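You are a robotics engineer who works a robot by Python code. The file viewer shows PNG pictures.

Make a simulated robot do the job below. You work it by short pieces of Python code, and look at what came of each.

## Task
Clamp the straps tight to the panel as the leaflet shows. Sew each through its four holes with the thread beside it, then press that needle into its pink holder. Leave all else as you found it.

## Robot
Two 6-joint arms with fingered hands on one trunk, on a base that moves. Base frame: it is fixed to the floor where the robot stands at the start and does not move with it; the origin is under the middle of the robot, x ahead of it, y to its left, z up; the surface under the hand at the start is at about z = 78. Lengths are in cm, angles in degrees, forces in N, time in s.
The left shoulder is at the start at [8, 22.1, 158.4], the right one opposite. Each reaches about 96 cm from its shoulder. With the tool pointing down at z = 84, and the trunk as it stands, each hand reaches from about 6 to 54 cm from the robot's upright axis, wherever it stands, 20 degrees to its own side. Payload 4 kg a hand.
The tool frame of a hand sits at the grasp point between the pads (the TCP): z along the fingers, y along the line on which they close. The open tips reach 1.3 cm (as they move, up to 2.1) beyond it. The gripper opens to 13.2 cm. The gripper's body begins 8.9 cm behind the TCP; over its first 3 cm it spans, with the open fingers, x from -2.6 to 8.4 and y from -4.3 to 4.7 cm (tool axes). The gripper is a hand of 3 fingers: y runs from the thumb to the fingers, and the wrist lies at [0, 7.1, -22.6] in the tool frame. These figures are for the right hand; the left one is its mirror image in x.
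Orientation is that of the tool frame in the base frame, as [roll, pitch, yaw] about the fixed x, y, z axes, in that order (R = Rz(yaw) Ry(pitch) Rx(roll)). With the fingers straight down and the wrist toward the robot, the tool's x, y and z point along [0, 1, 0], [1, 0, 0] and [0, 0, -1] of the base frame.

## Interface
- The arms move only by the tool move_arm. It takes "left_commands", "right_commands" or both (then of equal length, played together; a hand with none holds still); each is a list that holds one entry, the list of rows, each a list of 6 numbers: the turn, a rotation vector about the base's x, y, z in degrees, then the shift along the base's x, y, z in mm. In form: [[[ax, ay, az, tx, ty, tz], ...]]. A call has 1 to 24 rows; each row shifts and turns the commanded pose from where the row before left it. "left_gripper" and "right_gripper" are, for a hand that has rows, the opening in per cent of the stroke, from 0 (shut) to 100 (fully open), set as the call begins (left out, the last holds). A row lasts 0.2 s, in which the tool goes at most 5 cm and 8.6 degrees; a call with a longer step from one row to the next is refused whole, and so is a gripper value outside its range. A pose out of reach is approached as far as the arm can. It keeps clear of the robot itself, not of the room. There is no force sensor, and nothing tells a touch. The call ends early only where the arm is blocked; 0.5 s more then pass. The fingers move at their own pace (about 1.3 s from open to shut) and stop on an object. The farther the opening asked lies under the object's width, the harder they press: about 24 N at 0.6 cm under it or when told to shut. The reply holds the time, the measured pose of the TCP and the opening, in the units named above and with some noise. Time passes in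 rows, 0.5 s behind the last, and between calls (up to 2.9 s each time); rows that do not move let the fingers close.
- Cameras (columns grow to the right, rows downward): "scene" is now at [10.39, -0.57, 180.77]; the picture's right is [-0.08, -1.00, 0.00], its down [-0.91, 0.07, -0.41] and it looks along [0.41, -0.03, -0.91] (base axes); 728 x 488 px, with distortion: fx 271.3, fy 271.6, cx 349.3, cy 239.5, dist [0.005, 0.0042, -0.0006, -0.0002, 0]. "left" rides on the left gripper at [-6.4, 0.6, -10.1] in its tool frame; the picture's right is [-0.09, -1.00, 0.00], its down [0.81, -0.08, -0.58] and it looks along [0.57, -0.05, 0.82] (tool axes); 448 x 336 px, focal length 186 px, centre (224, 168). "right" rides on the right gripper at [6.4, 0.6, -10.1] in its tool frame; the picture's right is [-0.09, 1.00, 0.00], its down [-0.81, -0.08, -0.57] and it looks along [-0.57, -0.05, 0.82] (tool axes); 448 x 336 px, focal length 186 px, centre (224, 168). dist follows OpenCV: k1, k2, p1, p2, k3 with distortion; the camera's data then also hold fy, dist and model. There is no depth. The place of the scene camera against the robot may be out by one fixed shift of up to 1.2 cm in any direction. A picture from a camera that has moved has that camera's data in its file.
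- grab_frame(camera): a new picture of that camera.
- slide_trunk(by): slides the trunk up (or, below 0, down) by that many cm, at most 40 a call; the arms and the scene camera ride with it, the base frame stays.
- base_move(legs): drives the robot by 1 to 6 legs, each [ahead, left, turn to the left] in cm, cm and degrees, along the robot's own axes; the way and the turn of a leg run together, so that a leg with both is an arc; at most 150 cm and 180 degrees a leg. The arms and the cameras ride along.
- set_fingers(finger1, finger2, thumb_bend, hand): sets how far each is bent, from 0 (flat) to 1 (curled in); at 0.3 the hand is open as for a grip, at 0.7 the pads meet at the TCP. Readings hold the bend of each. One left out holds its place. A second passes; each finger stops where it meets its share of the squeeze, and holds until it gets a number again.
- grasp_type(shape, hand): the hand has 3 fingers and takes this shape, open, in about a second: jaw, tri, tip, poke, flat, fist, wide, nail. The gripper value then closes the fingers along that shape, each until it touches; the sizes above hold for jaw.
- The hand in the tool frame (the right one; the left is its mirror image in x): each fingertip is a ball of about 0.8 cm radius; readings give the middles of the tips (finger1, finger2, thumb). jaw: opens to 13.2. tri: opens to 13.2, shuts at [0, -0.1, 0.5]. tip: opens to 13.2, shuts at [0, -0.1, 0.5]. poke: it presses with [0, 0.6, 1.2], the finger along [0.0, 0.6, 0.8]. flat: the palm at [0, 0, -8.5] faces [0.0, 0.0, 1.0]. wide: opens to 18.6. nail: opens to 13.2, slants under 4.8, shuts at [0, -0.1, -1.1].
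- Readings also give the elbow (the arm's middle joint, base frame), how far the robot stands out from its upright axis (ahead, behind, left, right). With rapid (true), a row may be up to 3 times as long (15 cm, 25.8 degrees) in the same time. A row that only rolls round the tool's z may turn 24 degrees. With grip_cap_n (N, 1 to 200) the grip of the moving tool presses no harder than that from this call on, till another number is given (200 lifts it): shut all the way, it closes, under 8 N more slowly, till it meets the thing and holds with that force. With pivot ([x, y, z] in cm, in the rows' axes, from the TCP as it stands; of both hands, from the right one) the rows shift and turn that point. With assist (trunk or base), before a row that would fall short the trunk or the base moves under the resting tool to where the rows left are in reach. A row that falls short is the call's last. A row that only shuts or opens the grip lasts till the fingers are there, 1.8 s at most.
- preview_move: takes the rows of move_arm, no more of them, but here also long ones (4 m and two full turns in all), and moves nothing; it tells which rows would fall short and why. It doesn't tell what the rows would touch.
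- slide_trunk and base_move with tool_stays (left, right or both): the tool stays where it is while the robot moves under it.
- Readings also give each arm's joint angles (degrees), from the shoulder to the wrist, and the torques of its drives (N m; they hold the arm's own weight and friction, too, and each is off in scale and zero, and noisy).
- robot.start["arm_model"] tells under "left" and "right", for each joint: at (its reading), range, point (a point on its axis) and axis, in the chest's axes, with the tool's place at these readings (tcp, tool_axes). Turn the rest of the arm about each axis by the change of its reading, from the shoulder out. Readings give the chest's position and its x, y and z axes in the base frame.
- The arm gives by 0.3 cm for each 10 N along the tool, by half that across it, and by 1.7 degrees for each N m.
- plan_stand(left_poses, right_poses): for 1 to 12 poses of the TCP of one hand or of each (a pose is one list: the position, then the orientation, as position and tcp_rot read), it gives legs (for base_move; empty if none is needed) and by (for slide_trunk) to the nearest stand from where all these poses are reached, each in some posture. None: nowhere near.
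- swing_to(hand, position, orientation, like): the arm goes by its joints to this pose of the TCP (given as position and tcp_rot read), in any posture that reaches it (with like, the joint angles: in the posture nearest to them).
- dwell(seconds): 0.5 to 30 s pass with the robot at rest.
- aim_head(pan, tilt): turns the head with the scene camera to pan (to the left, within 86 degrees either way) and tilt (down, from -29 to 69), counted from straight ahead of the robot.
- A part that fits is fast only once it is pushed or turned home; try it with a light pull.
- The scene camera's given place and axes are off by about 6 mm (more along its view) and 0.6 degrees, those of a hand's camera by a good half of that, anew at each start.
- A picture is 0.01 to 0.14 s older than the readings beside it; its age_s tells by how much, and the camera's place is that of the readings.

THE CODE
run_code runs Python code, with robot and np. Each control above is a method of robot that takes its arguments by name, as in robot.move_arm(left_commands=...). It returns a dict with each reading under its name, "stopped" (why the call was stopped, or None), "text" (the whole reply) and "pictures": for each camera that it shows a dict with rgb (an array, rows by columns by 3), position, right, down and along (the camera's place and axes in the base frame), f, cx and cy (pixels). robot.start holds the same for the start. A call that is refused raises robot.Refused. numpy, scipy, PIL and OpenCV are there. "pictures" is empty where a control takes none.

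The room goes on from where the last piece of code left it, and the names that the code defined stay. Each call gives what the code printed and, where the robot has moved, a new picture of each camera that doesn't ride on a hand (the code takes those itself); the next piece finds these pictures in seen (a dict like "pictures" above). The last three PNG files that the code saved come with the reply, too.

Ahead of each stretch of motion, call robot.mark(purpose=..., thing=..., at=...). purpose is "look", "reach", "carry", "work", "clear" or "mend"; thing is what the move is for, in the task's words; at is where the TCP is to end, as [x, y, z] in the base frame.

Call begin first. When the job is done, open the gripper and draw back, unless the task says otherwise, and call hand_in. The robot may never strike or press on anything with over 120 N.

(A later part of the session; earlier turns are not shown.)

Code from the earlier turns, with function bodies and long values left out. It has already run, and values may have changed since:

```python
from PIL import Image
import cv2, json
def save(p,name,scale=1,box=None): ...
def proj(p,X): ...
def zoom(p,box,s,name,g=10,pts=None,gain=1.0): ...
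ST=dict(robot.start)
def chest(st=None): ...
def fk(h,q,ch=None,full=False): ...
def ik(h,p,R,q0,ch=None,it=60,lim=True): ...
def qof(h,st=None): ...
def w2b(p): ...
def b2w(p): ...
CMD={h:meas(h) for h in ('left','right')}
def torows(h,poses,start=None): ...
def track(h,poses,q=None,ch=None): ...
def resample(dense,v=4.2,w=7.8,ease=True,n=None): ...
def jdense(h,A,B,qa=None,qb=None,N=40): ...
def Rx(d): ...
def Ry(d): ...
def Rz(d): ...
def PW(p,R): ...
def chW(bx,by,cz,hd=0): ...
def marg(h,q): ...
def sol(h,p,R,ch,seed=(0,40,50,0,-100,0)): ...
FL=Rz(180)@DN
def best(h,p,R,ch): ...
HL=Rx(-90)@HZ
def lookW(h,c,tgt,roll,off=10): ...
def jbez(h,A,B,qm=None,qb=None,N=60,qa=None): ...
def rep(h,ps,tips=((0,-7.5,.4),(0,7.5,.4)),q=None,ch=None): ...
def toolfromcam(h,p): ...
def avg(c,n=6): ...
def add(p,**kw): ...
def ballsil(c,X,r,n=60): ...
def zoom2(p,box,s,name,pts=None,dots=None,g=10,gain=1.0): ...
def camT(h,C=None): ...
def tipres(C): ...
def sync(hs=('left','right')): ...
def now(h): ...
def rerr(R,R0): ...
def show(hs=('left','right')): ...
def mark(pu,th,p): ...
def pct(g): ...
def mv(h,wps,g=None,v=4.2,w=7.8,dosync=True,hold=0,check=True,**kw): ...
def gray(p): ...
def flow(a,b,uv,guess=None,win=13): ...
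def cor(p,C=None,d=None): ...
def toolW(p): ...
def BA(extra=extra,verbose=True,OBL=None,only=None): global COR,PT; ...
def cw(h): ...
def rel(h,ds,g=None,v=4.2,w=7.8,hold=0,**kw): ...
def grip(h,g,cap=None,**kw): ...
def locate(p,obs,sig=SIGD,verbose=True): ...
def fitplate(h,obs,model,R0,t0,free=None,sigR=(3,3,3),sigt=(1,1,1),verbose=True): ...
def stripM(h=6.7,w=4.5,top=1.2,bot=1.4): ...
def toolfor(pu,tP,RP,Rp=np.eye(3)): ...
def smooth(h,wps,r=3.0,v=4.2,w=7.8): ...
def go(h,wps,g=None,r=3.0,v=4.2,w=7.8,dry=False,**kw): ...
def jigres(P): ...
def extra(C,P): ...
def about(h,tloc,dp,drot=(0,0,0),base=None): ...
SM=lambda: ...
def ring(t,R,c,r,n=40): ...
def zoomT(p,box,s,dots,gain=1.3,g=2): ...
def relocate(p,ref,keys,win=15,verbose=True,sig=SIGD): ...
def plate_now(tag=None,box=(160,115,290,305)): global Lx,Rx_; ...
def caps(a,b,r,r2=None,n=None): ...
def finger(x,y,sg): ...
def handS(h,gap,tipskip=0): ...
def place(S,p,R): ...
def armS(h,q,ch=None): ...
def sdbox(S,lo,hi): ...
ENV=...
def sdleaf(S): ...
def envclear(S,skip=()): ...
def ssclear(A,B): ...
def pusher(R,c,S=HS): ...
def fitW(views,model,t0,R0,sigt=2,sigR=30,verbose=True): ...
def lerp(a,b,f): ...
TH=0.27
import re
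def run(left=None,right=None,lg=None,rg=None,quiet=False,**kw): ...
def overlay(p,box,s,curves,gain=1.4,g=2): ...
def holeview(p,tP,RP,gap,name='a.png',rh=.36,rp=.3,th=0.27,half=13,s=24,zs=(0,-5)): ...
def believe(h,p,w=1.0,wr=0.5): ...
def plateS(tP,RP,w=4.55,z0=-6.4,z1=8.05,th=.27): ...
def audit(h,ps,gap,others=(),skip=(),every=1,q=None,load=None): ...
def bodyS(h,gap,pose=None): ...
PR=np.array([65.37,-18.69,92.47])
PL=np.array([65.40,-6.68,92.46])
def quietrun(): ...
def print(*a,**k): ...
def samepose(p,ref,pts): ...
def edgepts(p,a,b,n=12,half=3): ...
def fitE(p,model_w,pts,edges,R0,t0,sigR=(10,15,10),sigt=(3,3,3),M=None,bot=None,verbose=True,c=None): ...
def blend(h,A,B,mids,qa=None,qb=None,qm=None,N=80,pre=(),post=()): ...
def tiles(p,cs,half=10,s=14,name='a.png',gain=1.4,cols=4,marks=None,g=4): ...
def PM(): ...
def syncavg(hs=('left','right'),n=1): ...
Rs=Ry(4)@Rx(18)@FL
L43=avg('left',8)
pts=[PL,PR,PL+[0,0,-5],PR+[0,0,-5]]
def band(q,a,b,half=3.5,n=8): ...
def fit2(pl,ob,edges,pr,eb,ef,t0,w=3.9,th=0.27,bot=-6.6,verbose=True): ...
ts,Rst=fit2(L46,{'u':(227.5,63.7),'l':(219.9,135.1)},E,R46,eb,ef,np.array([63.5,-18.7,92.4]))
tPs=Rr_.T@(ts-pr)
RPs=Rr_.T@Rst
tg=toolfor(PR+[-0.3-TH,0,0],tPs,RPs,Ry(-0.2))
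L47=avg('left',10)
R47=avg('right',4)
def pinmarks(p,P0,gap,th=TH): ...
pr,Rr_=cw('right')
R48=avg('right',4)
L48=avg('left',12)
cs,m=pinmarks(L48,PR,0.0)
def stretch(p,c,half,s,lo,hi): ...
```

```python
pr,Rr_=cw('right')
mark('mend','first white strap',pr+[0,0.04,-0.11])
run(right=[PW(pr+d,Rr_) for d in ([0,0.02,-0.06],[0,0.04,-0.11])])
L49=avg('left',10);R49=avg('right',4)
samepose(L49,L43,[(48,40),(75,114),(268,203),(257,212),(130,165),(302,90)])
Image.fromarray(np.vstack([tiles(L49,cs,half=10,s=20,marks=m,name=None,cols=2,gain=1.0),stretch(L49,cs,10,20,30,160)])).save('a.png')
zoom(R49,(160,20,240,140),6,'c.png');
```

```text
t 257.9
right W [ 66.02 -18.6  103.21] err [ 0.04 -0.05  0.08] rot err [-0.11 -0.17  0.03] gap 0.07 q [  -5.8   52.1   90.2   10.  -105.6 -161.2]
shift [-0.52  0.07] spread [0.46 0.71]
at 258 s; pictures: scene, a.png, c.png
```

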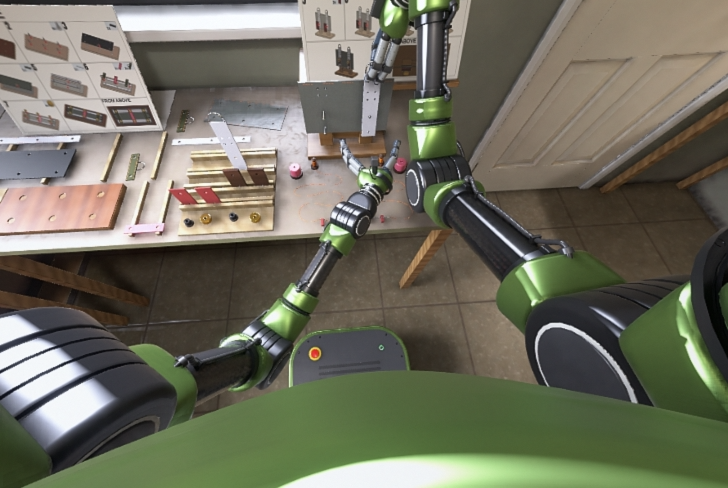

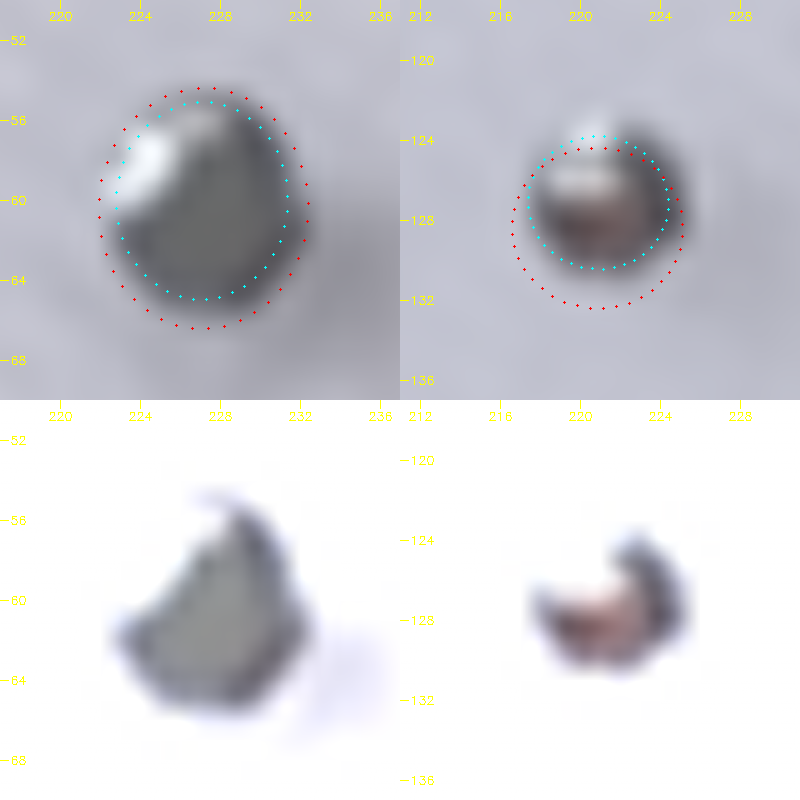

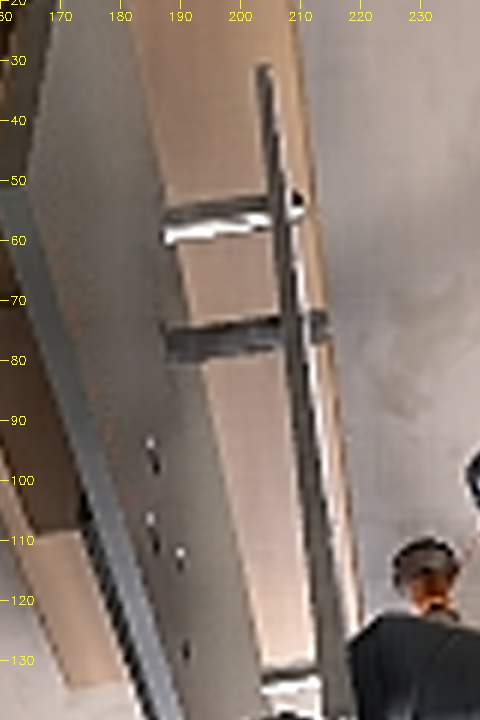

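```python
mark('carry','first white strap',cw('right')[0]+[2.15,0,0])
rel('right',[(2.15,0,-0.02)],v=0.5)
L50=avg('left',6);R50=avg('right',4)
zoom(L50,(170,0,290,170),4,'b.png',gain=0.8);zoom(R50,(160,10,250,150),6,'c.png');
```

```text
t 259.8
right W [ 68.16 -18.49 103.18] err [0.03 0.06 0.07] rot err [-0.03 -0.13  0.04] gap 0.05 q [  -5.6   54.5   84.5   10.  -102.5 -161.9]
at 260 s; pictures: scene, b.png, c.png
```

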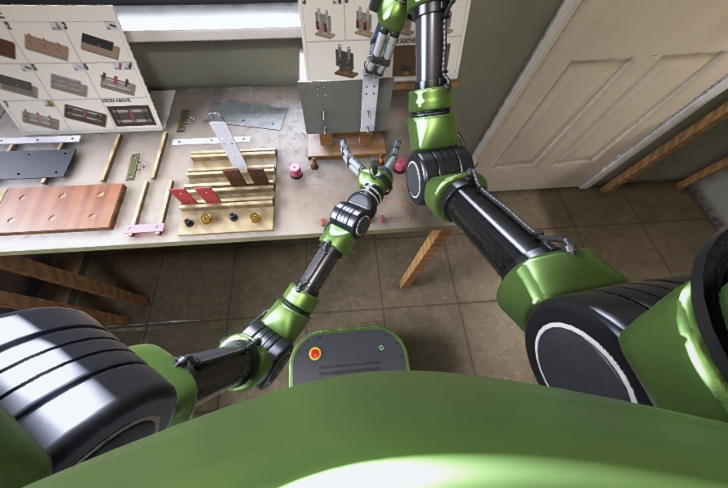

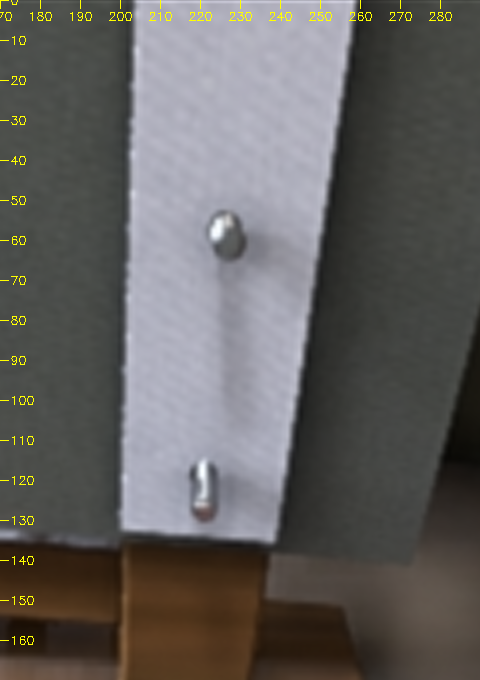

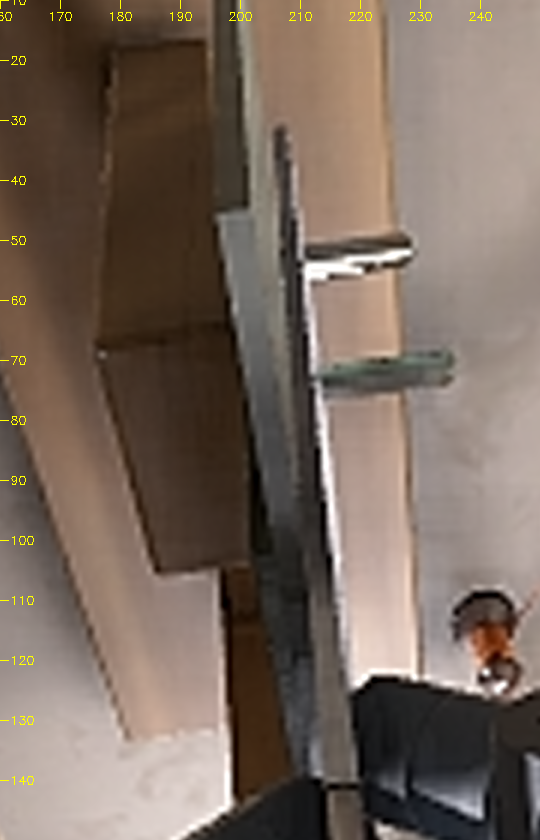

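```python
ENV['strapR']=((67.6,-20.7,85.8),(68.2,-16.7,107.4));ENV['straps']=((60.2,16.2,78),(61.4,20.3,100.2))
pr,Rr_=cw('right')
G1=np.array([61.07,18.2,96.0]);B=(G1-Rs[:,2]*6.8,Rs)
psR=smooth('right',[(pr+[0,6,2.0],Rr_),((62.2,5,104.8),Rs),B],r=4)
psL=smooth('left',[((60.5,-6.9,87.2),HL)],v=2.2)
audit('right',psR,2.2,others=[bodyS('left',13)],skip=('strapR',))
audit('left',psL,13,others=[bodyS('right',2.2,B)],every=2)
mark('clear','first white strap',pr+[0,6,2])
run(right=[CMD['right']]*2+psR[:2],rg=pct(2.2),quiet=True) if False else None
```

```text
[ 68.1 -16.7 103.7] [  -7.   56.   82.    9. -101. -161.]  env 1.7 panelJ [10.6] 
[ 67.9 -12.8 104.8] [ -11.   57.   80.    7. -101. -158.]  env 2.5 panelJ [10.1] 
[ 66.9  -8.9 105. ] [ -15.   57.   81.    4. -101. -156.]  env 2.5 panelJ [8.9] 
[ 65.6  -5.2 105. ] [ -19.   57.   82.    2. -100. -153.]  env 2.5 panelJ [7.5] 
[ 64.4  -1.4 104.9] [ -23.   57.   82.   -1. -100. -150.]  env 2.9 panelJ [6.6] 
[ 63.1   2.4 104.8] [ -26.   57.   81.   -3.  -99. -147.]  env 4.9 panelJ [6.1] 
[ 62.2   6.3 104.4] [ -30.   58.   78.   -6.  -97. -145.]  env 7.7 panelJ [6.3] 
[ 61.9  10.2 103.7] [ -33.   60.   73.   -8.  -93. -142.]  env 5.1 straps [7.2] 
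[ 61.6  14.1 102.9] [ -36.   62.   66.  -10.  -89. -139.]  env 2.1 straps [8.7] 
[ 61.5  16.1 102.5] [ -38.   63.   62.  -11.  -87. -137.]  env 1.2 straps [9.7] 
[ 60.5 -17.7  87.2] [-35.   4.  98.  25. -13.  66.]  env 3.2 table [9.6] 
[ 60.5 -13.8  87.2] [-31.   1. 101.  40. -16.  51.]  env 3.2 table [9.8] 
[60.5 -9.8 87.2] [-25.  -2. 104.  52. -20.  40.]  env 3.2 table [10.8] 
[60.5 -6.9 87.2] [-21.  -3. 106.  59. -23.  33.]  env 3.2 table [11.9]
at 260 s; pictures: none, as the robot has not moved
```

```python
run(right=[CMD['right']]*3+psR[:2],rg=pct(2.2),quiet=True)
mark('reach','second white strap',G1)
run(right=psR[2:],left=psL)
L51=avg('left',10);R51=avg('right',6);save(L51,'b.png',2)
zoom2(R51,(180,0,270,200),5,'c.png',pts=[PT['w1TL'],PT['w1TR']]);
c=cor(L51)
marks=[(proj(c,ring(x,np.eye(3),(0,0,0),.3)),(0,255,255)) for x in pts]
cs=[proj(c,x+[0.5,0,0]) for x in pts]
Image.fromarray(np.vstack([tiles(L51,cs,half=12,s=13,marks=marks,name=None),tiles(L51,cs,half=12,s=13,name=None)])).save('a.png');print([proj(c,x).round(1) for x in pts])
```

```text
t 268.2
left W [60.63 -6.82 87.33] err [0.13 0.08 0.13] rot err [-0.04 -0.22  0.07] gap 13.19 q [-21.2  -4.2 107.1  58.9 -23.1  33.1]
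right W [ 61.39  16.09 102.5 ] err [-0.14 -0.01  0.05] rot err [-0.28  0.07  0.17] gap 2.19 q [ -38.4   62.9   63.8  -11.   -88.6 -137.5]
[array([224.6,  61.6]), array([386.3,  79.4]), array([218.9, 128.2]), array([353.1, 140.4])]
at 268 s; pictures: scene, b.png, c.png, a.png
```

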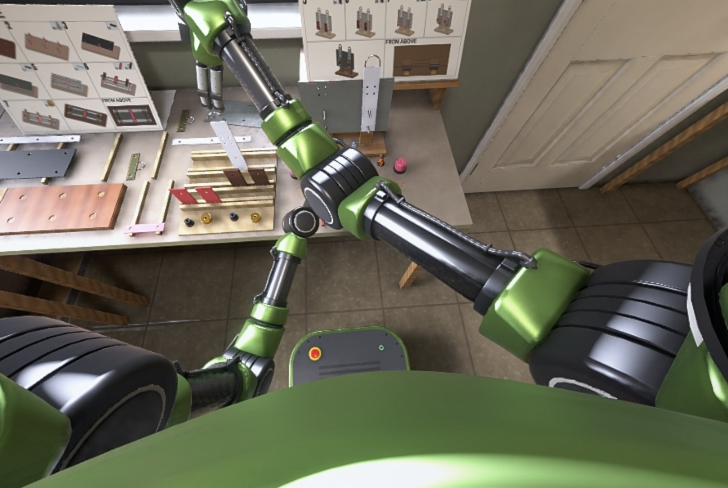

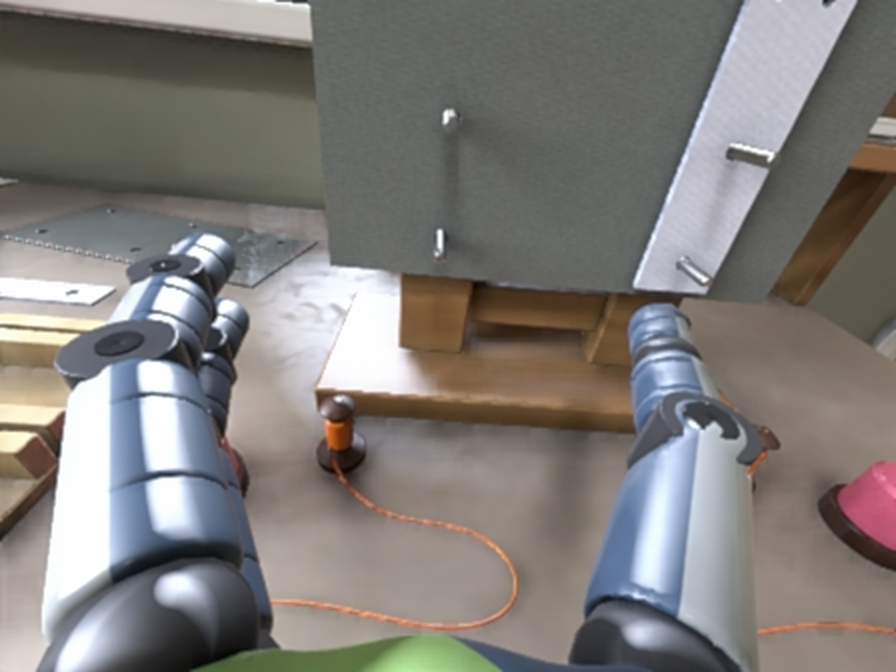

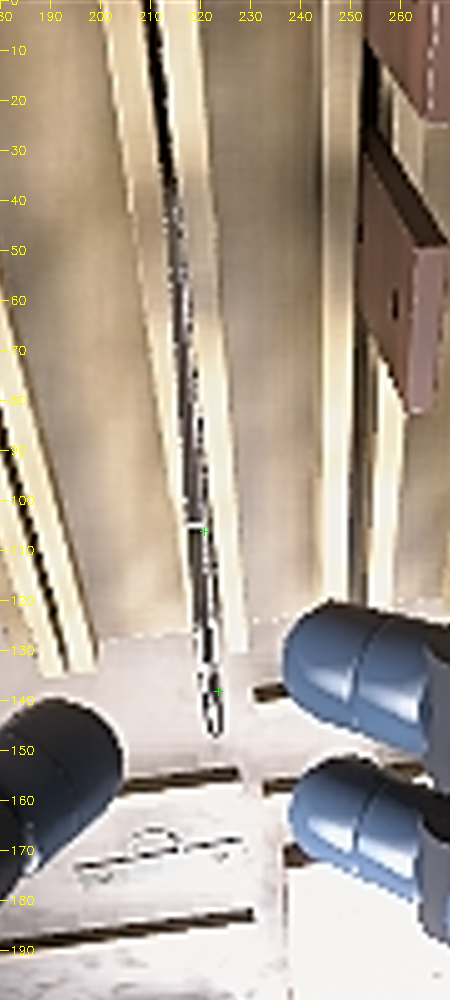

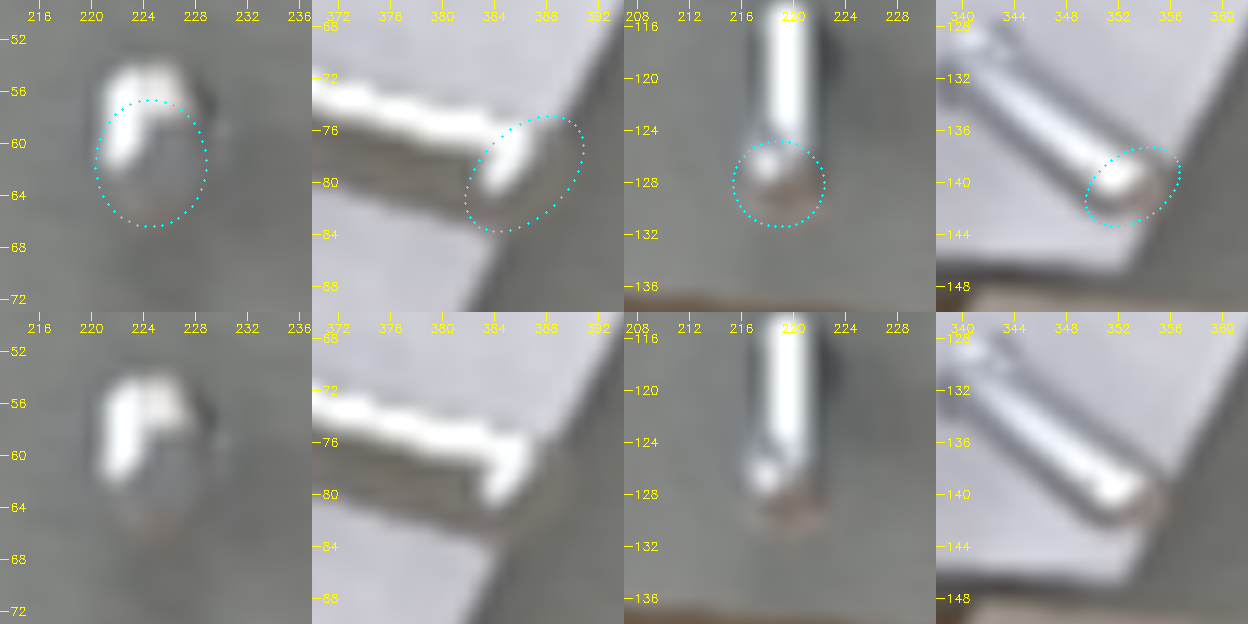

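```python
G1=np.array([61.15,18.15,96.0])
mv('right',[(G1,Rs)],v=2.2,dosync=False)
r=grip('right',0,cap=12)
assert r['right_fingertips'][2][1]<-0.6
pr,Rr_=cw('right')
mark('carry','second white strap',(68.0,-6.7,103.2))
go('right',[(pr+[0.05,0,4.2],Rr_),(pr+[0.8,-2.5,7.2],Rr_),((63.4,7,103.2),Rr_),((63.5,-6.7,103.15),Rr_)],r=2,v=2.4)
R52=avg('right',4);L52=avg('left',10);zoom(L52,(170,0,290,170),6,'b.png',gain=0.7)
zoom2(R52,(160,20,240,140),7,'c.png',pts=pts)
tiles(L52,[(225,64),(218,135)],half=12,s=20,cols=2,gain=.8);
```

```text
t 272.8
right W [60.95 18.24 95.96] err [-0.2   0.09 -0.04] rot err [-0.25  0.1   0.19] gap 2.19 q [ -40.    59.1   59.8  -12.2  -81.4 -134.6]
t 274.2 gap 0.02 [[1.2, 0.94, 0.49], [-1.15, 0.91, 0.49], [-0.1, -0.63, 0.35]] [0.7, 0.69, 0.7]
t 278.4
right W [ 63.42  -6.7  103.33] err [-0.08 -0.    0.18] rot err [-0.16  0.07  0.15] gap 0.02 q [ -18.4   51.3   91.5    1.6 -103.4 -153. ]
at 279 s; pictures: scene, b.png, c.png, a.png
```

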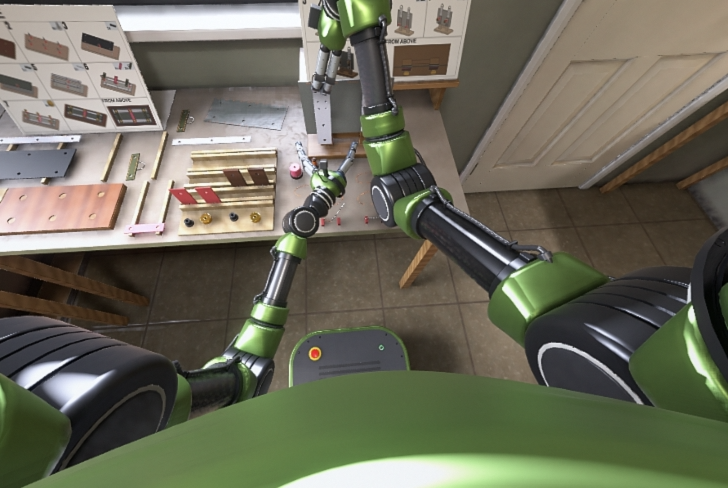

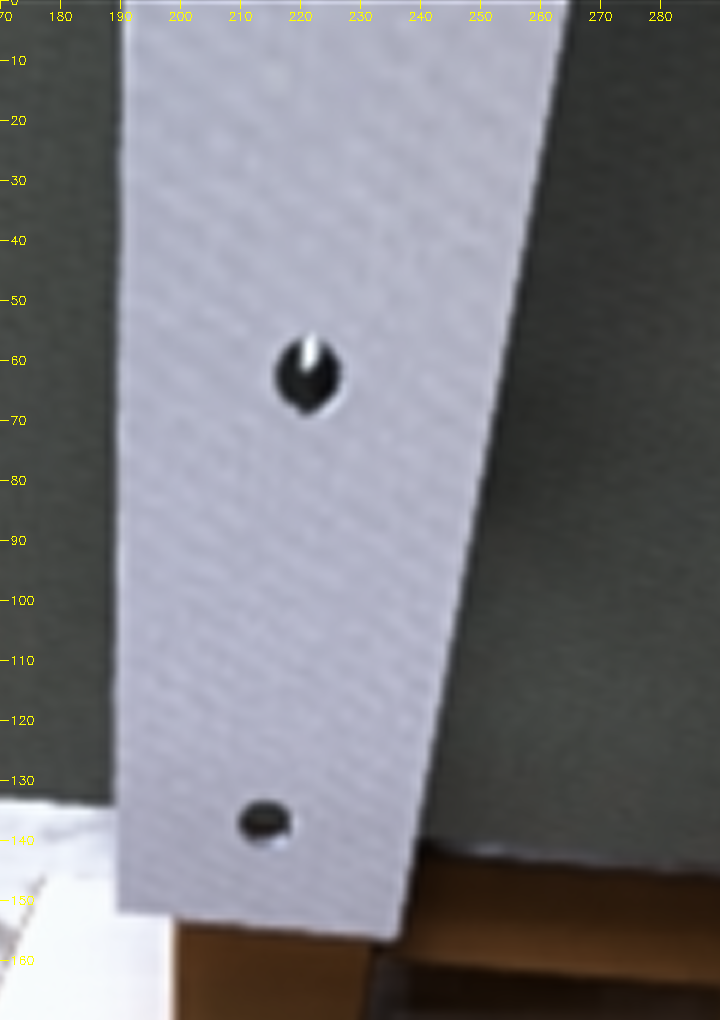

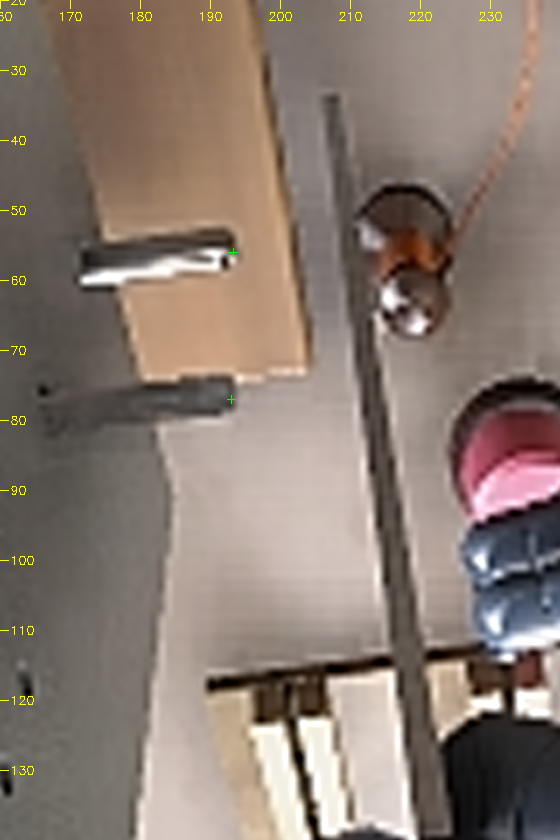

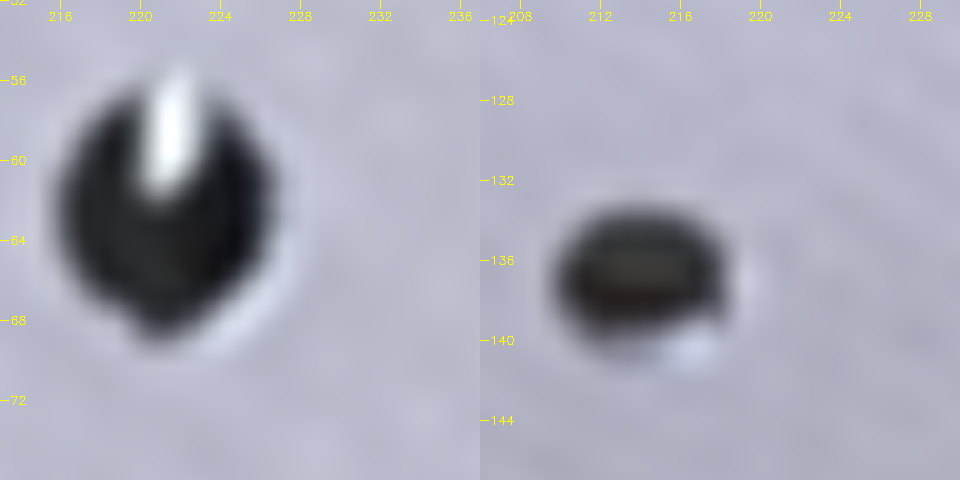

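```python
locate(L51,{'LuT':(225.5,60.9),'LlT':(219.4,128.3),'RuT':(386.5,79.3),'RlT':(353.0,140.3)})
FE=[(386,79),(353,140),(169,203),(170,232),(166,132),(318,143),(383,149)]
print(flow(L51,L52,FE,win=15)-np.array(FE))
samepose(L52,L51,FE)
locate(R52,{'LuT':(193.3,76.3),'LlT':(193.3,55.6)})
E={'L':edgepts(L52,(190.4,8),(189.4,147)),'R':edgepts(L52,(263.3,8),(237.5,150)),'B':edgepts(L52,(202,152.8),(231,156))}
eb,ef=band(R52,((206.2,37),(208.9,37)),((215.2,108),(219.8,108)),half=1.6)
ts,Rst=fit2(L52,{'u':(221.4,62.6),'l':(213.9,137.3)},E,R52,eb,ef,np.array([63.5,-6.7,92.4]),w=3.87)
```

```text
locate [-0.02  0.04 -0.02 -0.09 -0.02 -0.02] res px [-0.2  0.5 -0.2 -0.3  0.2  0.1  0.1 -0.3]
[[-1.41 -0.55]
 [-1.41 -0.55]
 [-0.15  0.26]
 [-0.08 -0.51]
 [-0.5  -0.05]
 [-0.44 -0.32]
 [-1.53  0.25]]
shift [-0.5  -0.32] spread [0.59 0.34]
locate [ 0.02  0.03  0.02  0.03 -0.01  0.01] res px [-0.1  0.2  0.1 -0.1]
u [63.22 -6.46 92.54] l [63.27 -6.37 87.54] twist,pitch,roll [ 0.19 -0.48  1.07] w 3.8346223814070424 bot -6.540934614917163 sd [0.05 0.01 0.02 0.13 0.27 1.34 0.01 0.03] res [ 0.3  0.3  1.2 -0.3] 0.3
at 279 s; pictures: none, as the robot has not moved
```

```python
def ncc(a,b,uv,guess=None,win=7,sr=4,up=8):
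    out=[]
    A=np.log(np.asarray(a['rgb'],np.float32)+15);B=np.log(np.asarray(b['rgb'],np.float32)+15)
    def patch(I,c,h):
        g=np.arange(-h*up,h*up+1)/up;U,V=np.meshgrid(c[0]+g,c[1]+g)
        return cv2.remap(I,U.astype(np.float32),V.astype(np.float32),cv2.INTER_CUBIC,borderMode=cv2.BORDER_REPLICATE)
    for i,c in enumerate(uv):
        g=c if guess is None else guess[i]
        m=cv2.matchTemplate(patch(B,g,win+sr),patch(A,c,win),cv2.TM_CCOEFF_NORMED);_,mx,_,l=cv2.minMaxLoc(m)
        out.append((g[0]+l[0]/up-sr,g[1]+l[1]/up-sr,mx))
    return np.array(out)
def samepose(p,ref,pts,verbose=True):
    f=ncc(ref,p,pts);d=f[:,:2]-np.array(pts);ok=f[:,2]>0.9;sh=np.median(d[ok],0)
    for k in ('position','right','down','along','d'): p[k]=ref[k]
    p['cx']=ref['cx']+sh[0];p['cy']=ref['cy']+sh[1]
    if verbose: print('shift',sh,np.c_[d,f[:,2]].round(2).tolist())
samepose(L52,L51,FE)
ts,Rst=fit2(L52,{'u':(221.4,62.6),'l':(213.9,137.3)},E,R52,eb,ef,np.array([63.5,-6.7,92.4]),w=3.87)
pr,Rr_=cw('right')
tPs=Rr_.T@(ts-pr);RPs=Rr_.T@Rst
tg=toolfor(PL+[-0.3-TH,0,-0.02],tPs,RPs,Ry(-0.3))
mv('right',[tg],v=0.5,w=1,dosync=False,hold=2)
L53=avg('left',10);R53=avg('right',4)
samepose(L53,L51,FE)
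cs,m=pinmarks(L53,PL,0.3)
Image.fromarray(np.vstack([tiles(L53,cs,half=10,s=26,marks=m,name=None,cols=2,gain=1.0),stretch(L53,cs,10,26,20,130)])).save('a.png')
zoom(R53,(160,20,240,140),7,'c.png');
```

```text
shift [-0.62  0.  ] [[-0.75, -0.25, 0.95], [-0.62, 0.0, 0.97], [-0.38, 0.12, 0.98], [-0.62, 0.0, 0.81], [-0.62, 0.0, 1.0], [-0.75, 0.0, 0.99], [0.12, -1.0, 0.96]]
u [63.23 -6.47 92.56] l [63.28 -6.37 87.56] twist,pitch,roll [ 0.02 -0.52  1.05] w 3.834168563460379 bot -6.535708360338169 sd [0.05 0.01 0.02 0.13 0.27 1.34 0.01 0.03] res [ 0.3  0.2  1.2 -0.2] 0.3
t 283.0
right W [ 65.13  -6.66 103.25] err [-0.    0.06  0.21] rot err [0.35 0.14 0.21] gap 0.02 q [ -18.    53.1   87.2    1.4 -101.4 -153.7]
shift [-0.56  0.  ] [[-0.75, -0.25, 0.96], [-0.62, 0.0, 0.97], [-0.38, 0.12, 0.98], [-0.62, 0.0, 0.81], [-0.75, 0.0, 1.0], [-0.5, 0.0, 1.0], [0.12, -1.0, 0.96]]
at 283 s; pictures: scene, a.png, c.png
```

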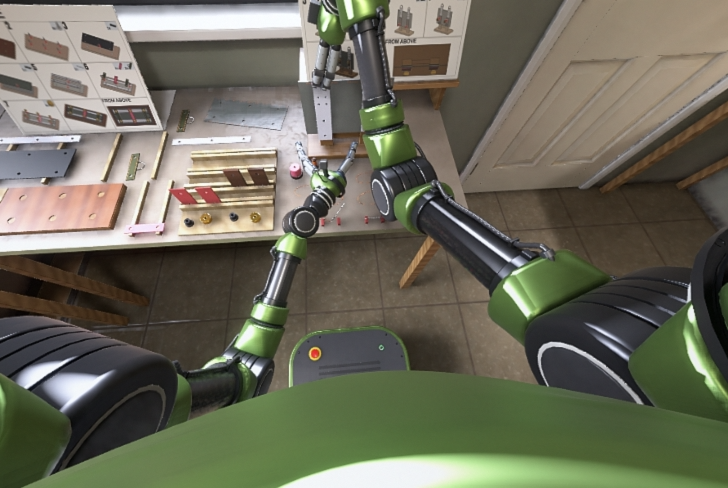

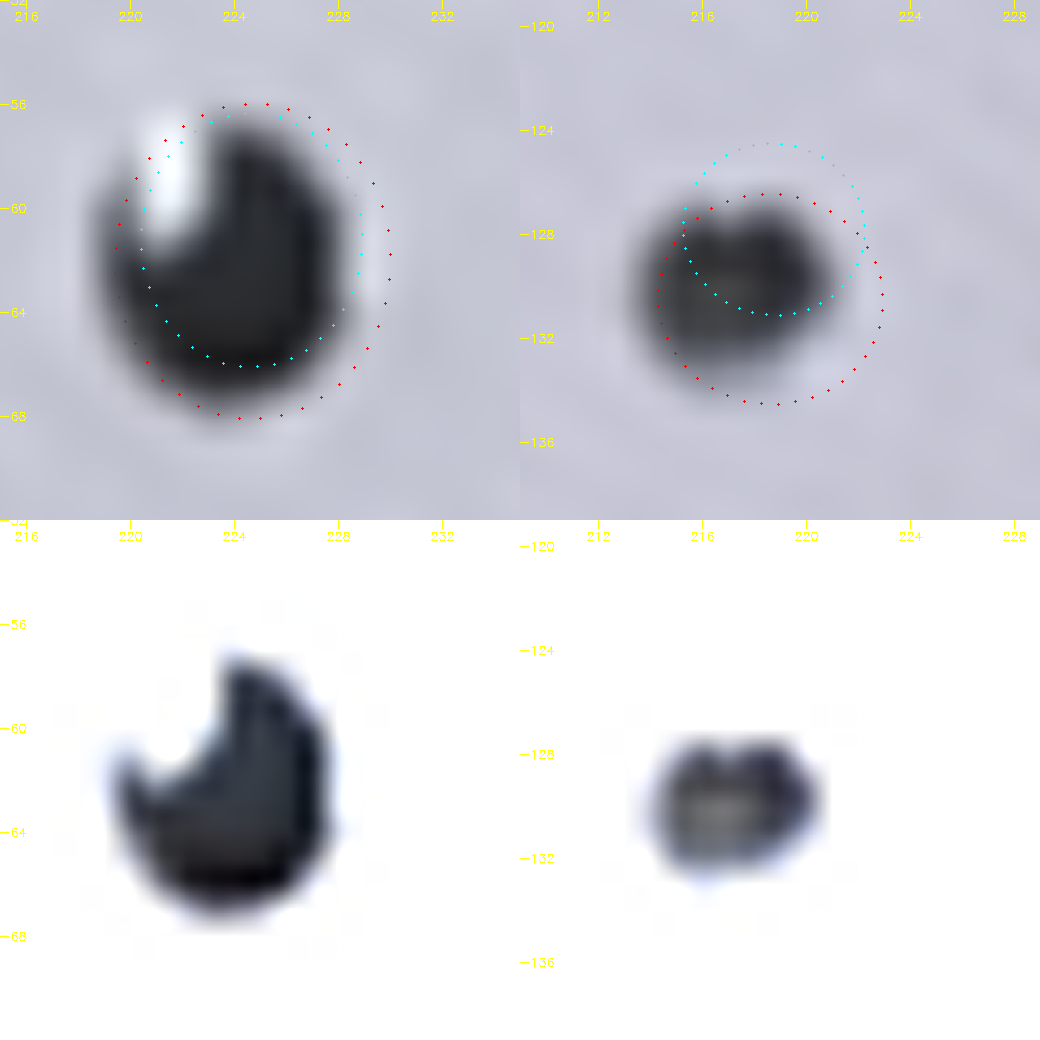

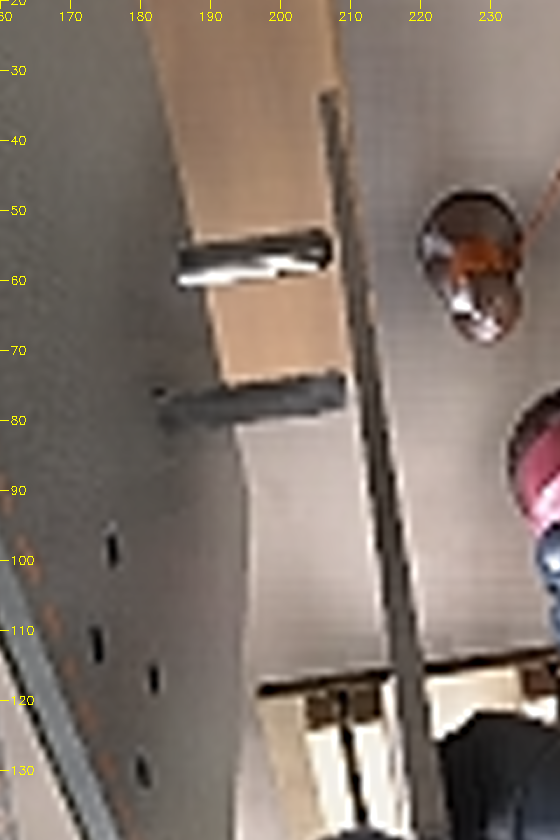

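```python
pr,Rr_=cw('right')
run(right=[PW(pr+d,Rr_) for d in ([0.03,-0.07,-0.01],[0.15,-0.07,-0.01],[0.4,-0.07,-0.01],[0.75,-0.07,-0.01],[1.1,-0.07,-0.01])])
L54=avg('left',8);R54=avg('right',4)
samepose(L54,L51,FE,False);cs,m=pinmarks(L54,PL,0.0)
tiles(L54,cs,half=10,s=20,marks=m,cols=2,gain=1.0);zoom(R54,(160,20,240,140),6,'c.png');
```

```text
t 287.5
right W [ 66.24  -6.83 103.16] err [-0.   -0.04  0.14] rot err [0.38 0.08 0.22] gap 0.02 q [ -17.6   54.2   84.5    1.7  -99.8 -154. ]
at 288 s; pictures: scene, a.png, c.png
```

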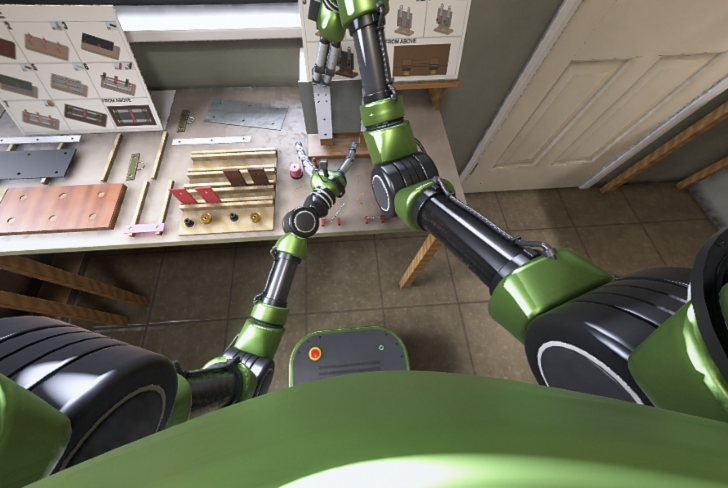

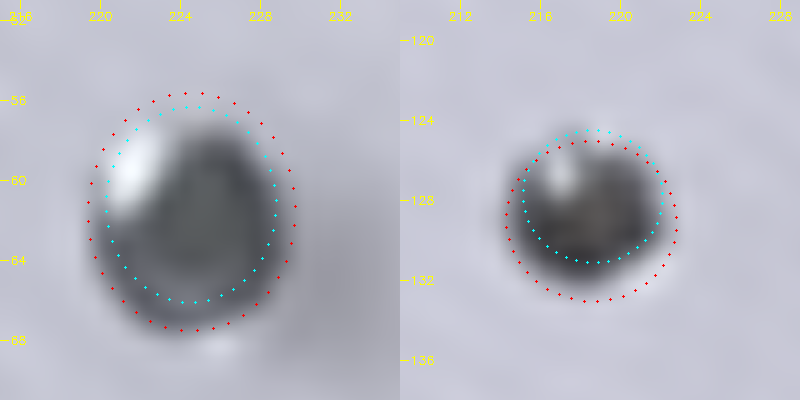

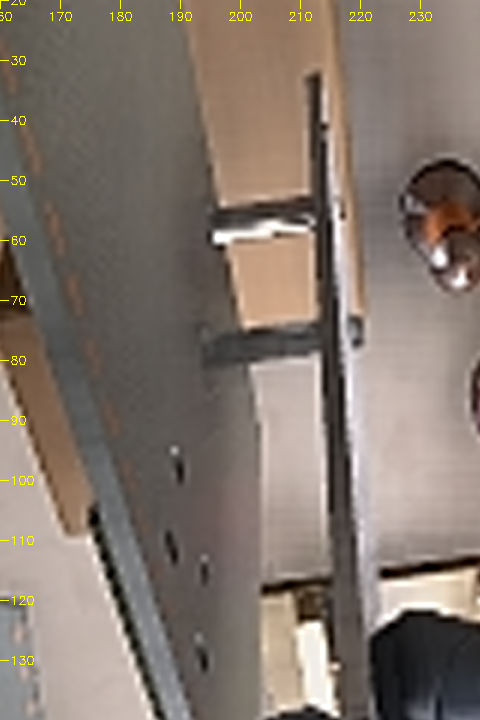

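```python
rel('right',[(0.4,0,0.04),(1.75,0,0)],v=0.5)
L55=avg('left',6);R55=avg('right',4)
save(L55,'b.png',2);zoom(R55,(160,10,250,150),6,'c.png');
```

```text
t 292.4
right W [ 68.34  -6.78 103.1 ] err [-0.04  0.01  0.04] rot err [0.35 0.17 0.22] gap 0.02 q [ -16.9   56.8   78.9    2.1  -96.7 -154.5]
at 293 s; pictures: scene, b.png, c.png
```

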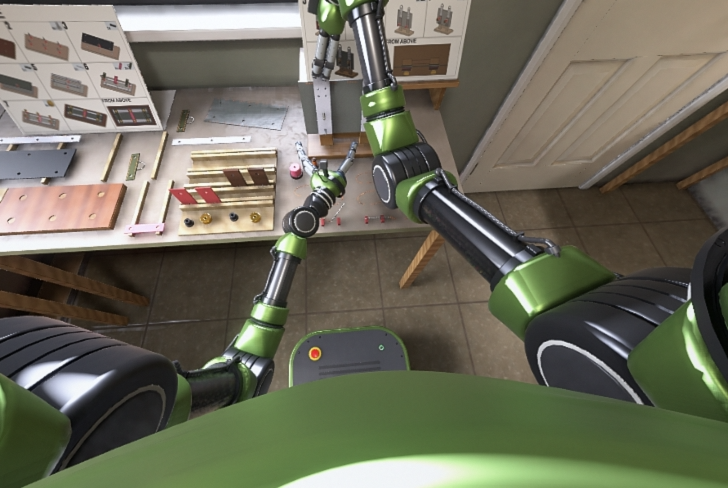

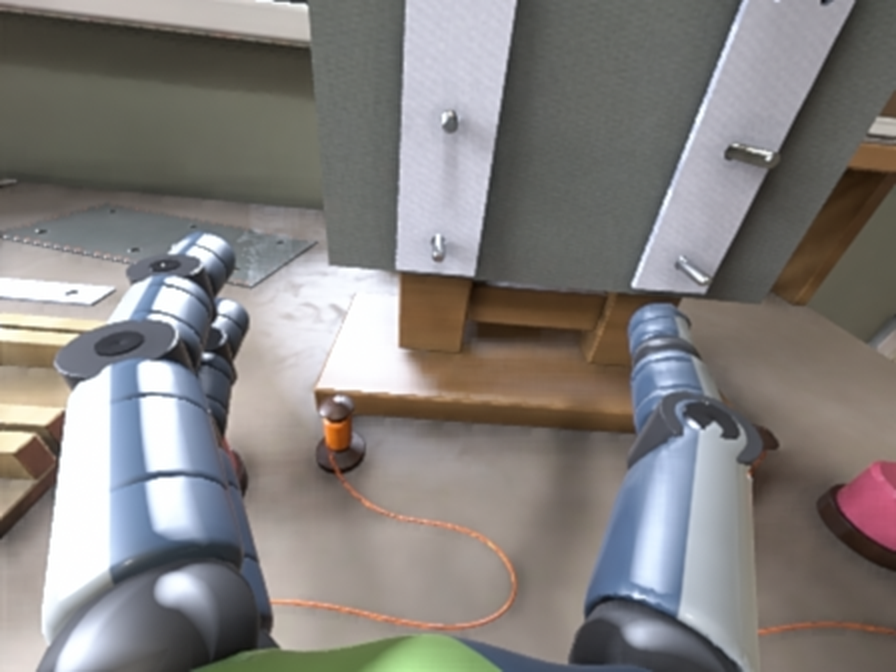

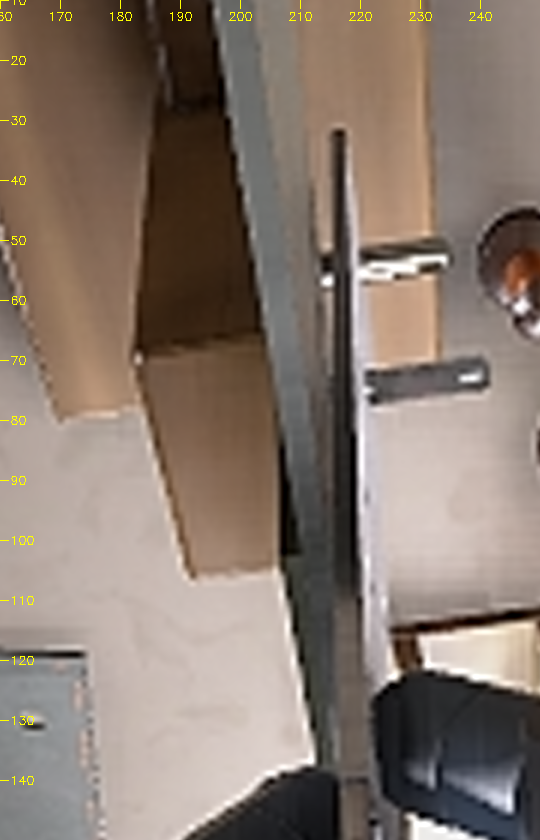

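```python
del ENV['straps']
ENV['strapL']=((67.3,-8.7,85.8),(68.2,-4.7,107.4))
pr,Rr_=cw('right')
Rpk=Rx(18)@FL
psR=smooth('right',[(pr-Rr_[:,2]*6.5,Rr_),((67.5,-20,110),Ry(1)@Rx(18)@FL),((67,-31,107),Rx(12)@FL)],r=3)
audit('right',psR,2.2,others=[bodyS('left',13)],skip=())
print({k:PT[k] for k in ('r1TR','r2TL','r2TR','r2u')})
psL=smooth('left',[((50,0,88),HL),((44.5,12,87.5),HL),((44.5,24.55,85.0),HL)],r=5)
audit('left',psL,4.6,others=[bodyS('right',2.2)])
```

```text
[ 68.5  -7.4 105. ] [ -16.   59.   77.    2.  -97. -155.]  env -0.1 strapL [15.5] 
[ 68.7  -9.2 108.6] [ -15.   62.   77.    3. -100. -156.]  env 0.5 strapL [16.5] 
[ 68.3 -13.1 109.5] [ -11.   61.   82.    6. -103. -158.]  env 2.5 strapR [17.6] 
[ 67.8 -17.1 109.8] [  -7.   60.   86.    9. -105. -160.]  env 1.6 strapR [19.0] 
[ 67.5 -21.1 109.6] [  -3.   58.   89.   11. -106. -163.]  env 1.3 strapR [20.1] 
[ 67.3 -25.1 108.6] [   0.   57.   90.   12. -106. -166.]  env 3.2 strapR [21.2] 
[ 67.1 -29.  107.5] [   3.   55.   91.   12. -106. -170.]  env 6.7 strapR [22.3] 
[ 67. -31. 107.] [   5.   55.   92.   12. -106. -172.]  env 7.6 panelJ [23.0] 
{'r1TR': array([49.53, 28.83, 87.4 ]), 'r2TL': array([49.71, 26.58, 87.1 ]), 'r2TR': array([49.72, 22.56, 87.2 ]), 'r2u': array([49.53, 24.54, 85.38])}
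[58.9 -5.9 87.3] [-20.  -7. 109.  59. -24.  33.]  env 3.7 bobL [14.8] 
[55.7 -3.8 87.6] [-19. -12. 115.  61. -26.  31.]  env 4.8 holdL [15.2] 
[52.6 -1.6 87.8] [-16. -18. 120.  65. -27.  27.]  env 6.3 holdL [16.1] 
[50.   1.2 87.9] [-11. -23. 124.  71. -31.  22.]  env 5.8 rails [17.9] 
[48.   4.4 87.8] [ -3. -27. 126.  78. -38.  15.]  env 5.3 rails [20.3] 
[46.4  7.9 87.7] [  7. -29. 127.  82. -48.  11.]  env 4.9 nuts [22.8] 
[45.2 11.5 87.4] [ 18. -30. 127.  85. -59.   9.]  env 4.8 nuts [25.8] 
[44.6 15.2 86.8] [ 29. -28. 126.  87. -70.   8.]  env 4.3 nuts [29.2] 
[44.5 18.9 86.1] [ 37. -25. 122.  88. -78.   8.]  env 3.5 red [28.9] 
[44.5 22.7 85.4] [ 44. -21. 118.  89. -85.   7.]  env 2.8 nuts [28.9] 
[44.5 24.5 85. ] [ 47. -19. 116.  90. -88.   7.]  env 2.5 nuts [29.0]
at 293 s; pictures: none, as the robot has not moved
```

```python
psR=smooth('right',[(pr-Rr_[:,2]*7,Rr_),((67.3,-20,110.5),Ry(1)@Rx(20)@FL),((66.5,-29,108),Rx(22)@FL)],r=3)
psL=smooth('left',[((50,0,88),HL),((44.8,12,87.5),HL),((45.0,24.4,84.6),HL)],r=5)
mark('clear','second white strap',(66.5,-29,108))
run(right=[CMD['right']]*3+psR[:2],rg=pct(2.4),quiet=True)
mark('reach','first red pad',(49.15,24.4,83.3))
run(right=psR[2:],left=psL,lg=pct(4.7))
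L56=avg('left',8);save(L56,'b.png',2.5)
R56=avg('right',4);save(R56,'c.png',2)
```

```text
ENDED EARLY None ["left hand out of reach, approached as far as the arm can: row 7 (row 7: the arm would meet the robot's body; short by 1.6 cm and 0.0 degrees)", "left joints allow a turn about the tool's z of: [260.0, -70.0]", "right joints allow a turn about the tool's z of: [30.0, -10.0]"]
left W [45.98 10.03 87.64] err [ 0.  0. -0.] rot err [ 0.   -0.    0.01] gap 4.56 q [ 13.3 -29.7 127.5  84.9 -54.5   9. ]
right W [ 66.51 -29.08 108.25] err [ 0.01 -0.02  0.  ] rot err [0. 0. 0.] gap 2.43 q [   6.9   54.5   93.6   21.4 -106.3 -163.8]
Traceback (most recent call last):
  File "code140", line 6, in <module>
    run(right=psR[2:],left=psL,lg=pct(4.7))
    ~~~^^^^^^^^^^^^^^^^^^^^^^^^^^^^^^^^^^^^
  File "code75", line 23, in run
    print('ENDED EARLY',r['stopped'],odd);sync(D.keys());show(D.keys());raise RuntimeError('ended early')
                                                                        ^^^^^^^^^^^^^^^^^^^^^^^^^^^^^^^^^
RuntimeError: ended early
at 297 s; pictures: scene
```

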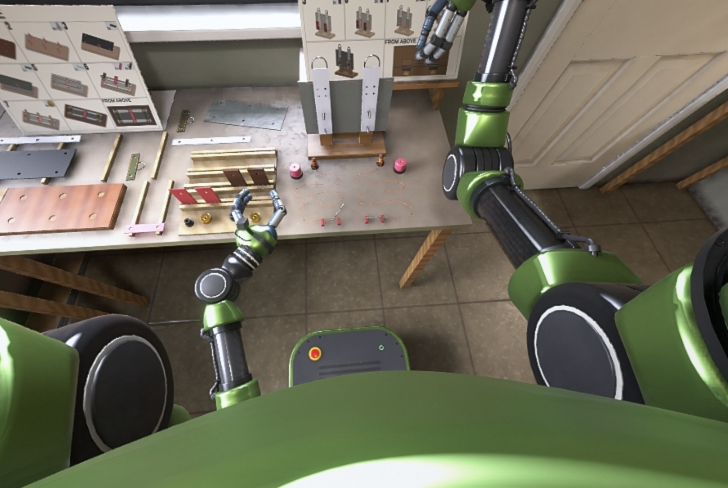

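```python
def elb(h,q,ch=None):
    ch=ch or chest();return (b2w(fk(h,q,ch,True)[2][2])-b2w(ch[0])).round(1)
print(elb('left',qof('left')),b2w(ST['left_elbow'])-b2w(chest()[0]))
Q,E=track('left',psL,[-21,-4,107,59,-23,33])
for p_,q in zip(psL,Q): print(b2w(p_[0]).round(1),q.round(0),elb('left',q))
```

```text
[ -7.7  18.5 -34.4] [ -7.25  18.17 -34.31]
[58.9 -5.9 87.3] [-20.  -6. 109.  59. -24.  33.] [  6.8  22.3 -37.7]
[55.8 -3.8 87.6] [-19. -12. 115.  61. -26.  31.] [  3.3  23.4 -37.5]
[52.7 -1.6 87.8] [-16. -17. 120.  65. -27.  28.] [ -0.2  24.2 -36.9]
[50.   1.1 87.9] [-11. -23. 124.  71. -31.  22.] [ -3.5  24.2 -36.1]
[48.1  4.4 87.8] [ -4. -26. 126.  77. -38.  16.] [ -6.1  22.8 -35.3]
[46.6  7.9 87.7] [  6. -29. 127.  82. -48.  12.] [ -7.4  20.4 -34.7]
[45.5 11.5 87.3] [ 17. -29. 127.  85. -59.   9.] [ -7.1  17.5 -34.6]
[44.9 15.2 86.7] [ 28. -28. 125.  87. -69.   8.] [ -5.1  15.5 -35. ]
[44.9 18.9 85.9] [ 36. -24. 122.  88. -77.   7.] [ -2.5  15.  -35.7]
[45.  22.6 85. ] [ 43. -20. 117.  89. -84.   7.] [  0.2  15.6 -36.4]
[45.  24.4 84.6] [ 46. -18. 115.  90. -87.   7.] [  1.5  16.2 -36.8]
at 297 s; pictures: none, as the robot has not moved
```

```python
def pv(h,ps):
    out=[]
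    for i in range(0,1):
        r=robot.preview_move(**{h+'_commands':[torows(h,ps[:24])]});out.append([l for l in r['text'].split('\n') if not re.match(r'^(t|left_\w+|right_\w+|left_joint \w+|right_joint \w+|trunk travel.*|robot x.*|stands out|chest \w+|head pan.*):',l)])
    print(out)
for yaw in (-15,15):
    ps=smooth('left',[((46,16,87.3),Rz(yaw)@HL),((45.0,24.4,84.6),HL)],r=4)
    Q,E=track('left',ps);print(yaw)
    for p_,q in zip(ps,Q): print('  ',b2w(p_[0]).round(1),q.round(0),elb('left',q))
```

```text
-15
   [46.  11.5 87.6] [ 20. -27. 126.  86. -65.  10.] [ -5.4  17.3 -35.2]
   [46.  14.8 87.3] [ 32. -21. 121.  89. -84.  11.] [ -0.9  17.  -36.4]
   [45.7 18.7 86.4] [ 39. -18. 118.  90. -90.  10.] [  1.1  17.1 -36.8]
   [45.2 22.5 85.2] [ 44. -18. 116.  90. -88.   8.] [  1.3  16.5 -36.8]
   [45.  24.4 84.6] [ 46. -18. 115.  90. -87.   7.] [  1.5  16.2 -36.8]
15
   [46.  11.5 87.6] [ 13. -30. 127.  84. -51.  10.] [ -7.7  18.5 -34.5]
   [46.  14.8 87.3] [ 15. -30. 127.  83. -45.  10.] [ -8.   18.  -34.3]
   [45.7 18.7 86.4] [ 27. -28. 125.  86. -58.   8.] [ -5.6  15.6 -34.8]
   [45.2 22.5 85.2] [ 41. -22. 119.  88. -78.   7.] [ -0.8  15.2 -36.1]
   [45.  24.4 84.6] [ 46. -18. 115.  90. -87.   7.] [  1.5  16.2 -36.8]
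at 297 s; pictures: none, as the robot has not moved
```

```python
ps=smooth('left',[((47,12.5,87.8),Rz(-14)@HL),((46,18,87),Rz(-14)@HL),((45.0,24.4,84.6),HL)],r=3)
Q,E=track('left',ps)
for p_,q in zip(ps,Q): print('  ',b2w(p_[0]).round(1),q.round(0),elb('left',q))
audit('left',ps,4.6)
pv('left',ps+[PW((49.2,24.4,83.3),HL)])
```

```text
[46.2 10.7 87.7] [ 18. -27. 126.  85. -63.  10.] [ -5.7  17.9 -35.2]
   [46.7 12.1 87.7] [ 26. -22. 123.  88. -78.  11.] [ -2.1  17.6 -36.2]
   [46.4 15.7 87.3] [ 35. -17. 119.  90. -89.  12.] [  1.   17.9 -36.9]
   [45.8 19.4 86.4] [ 41. -17. 117.  90. -92.  10.] [  1.9  17.6 -37. ]
   [45.3 22.8 85.2] [ 44. -18. 116.  90. -89.   8.] [  1.6  16.6 -36.8]
   [45.  24.4 84.6] [ 46. -18. 115.  90. -87.   7.] [  1.5  16.2 -36.8]
[46.2 10.7 87.7] [ 18. -27. 126.  85. -63.  10.]  env 4.9 nuts [] 
[46.7 12.1 87.7] [ 26. -22. 123.  88. -78.  11.]  env 5.0 nuts [] 
[46.4 15.7 87.3] [ 35. -17. 119.  90. -89.  12.]  env 2.8 red [] 
[45.8 19.4 86.4] [ 41. -17. 117.  90. -92.  10.]  env 1.7 red [] 
[45.3 22.8 85.2] [ 44. -18. 116.  90. -89.   8.]  env 2.6 red [] 
[45.  24.4 84.6] [ 46. -18. 115.  90. -87.   7.]  env 2.0 nuts [] 
[["left hand would fall short: row 1, 2, 3, 4, 5, 6 (row 1: the arm would meet the robot's body; short by 0.7 cm and 4.0 degrees; another posture of the arm reaches the last pose; with assist the robot looks for a place from which the rows are in reach)", 'left fingertips at the last pose, as now bent (base frame): [[55.2, 13.6, 84.5], [55.3, 13.5, 82.1], [53.4, 7.5, 83.3]]']]
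at 300 s; pictures: scene
```

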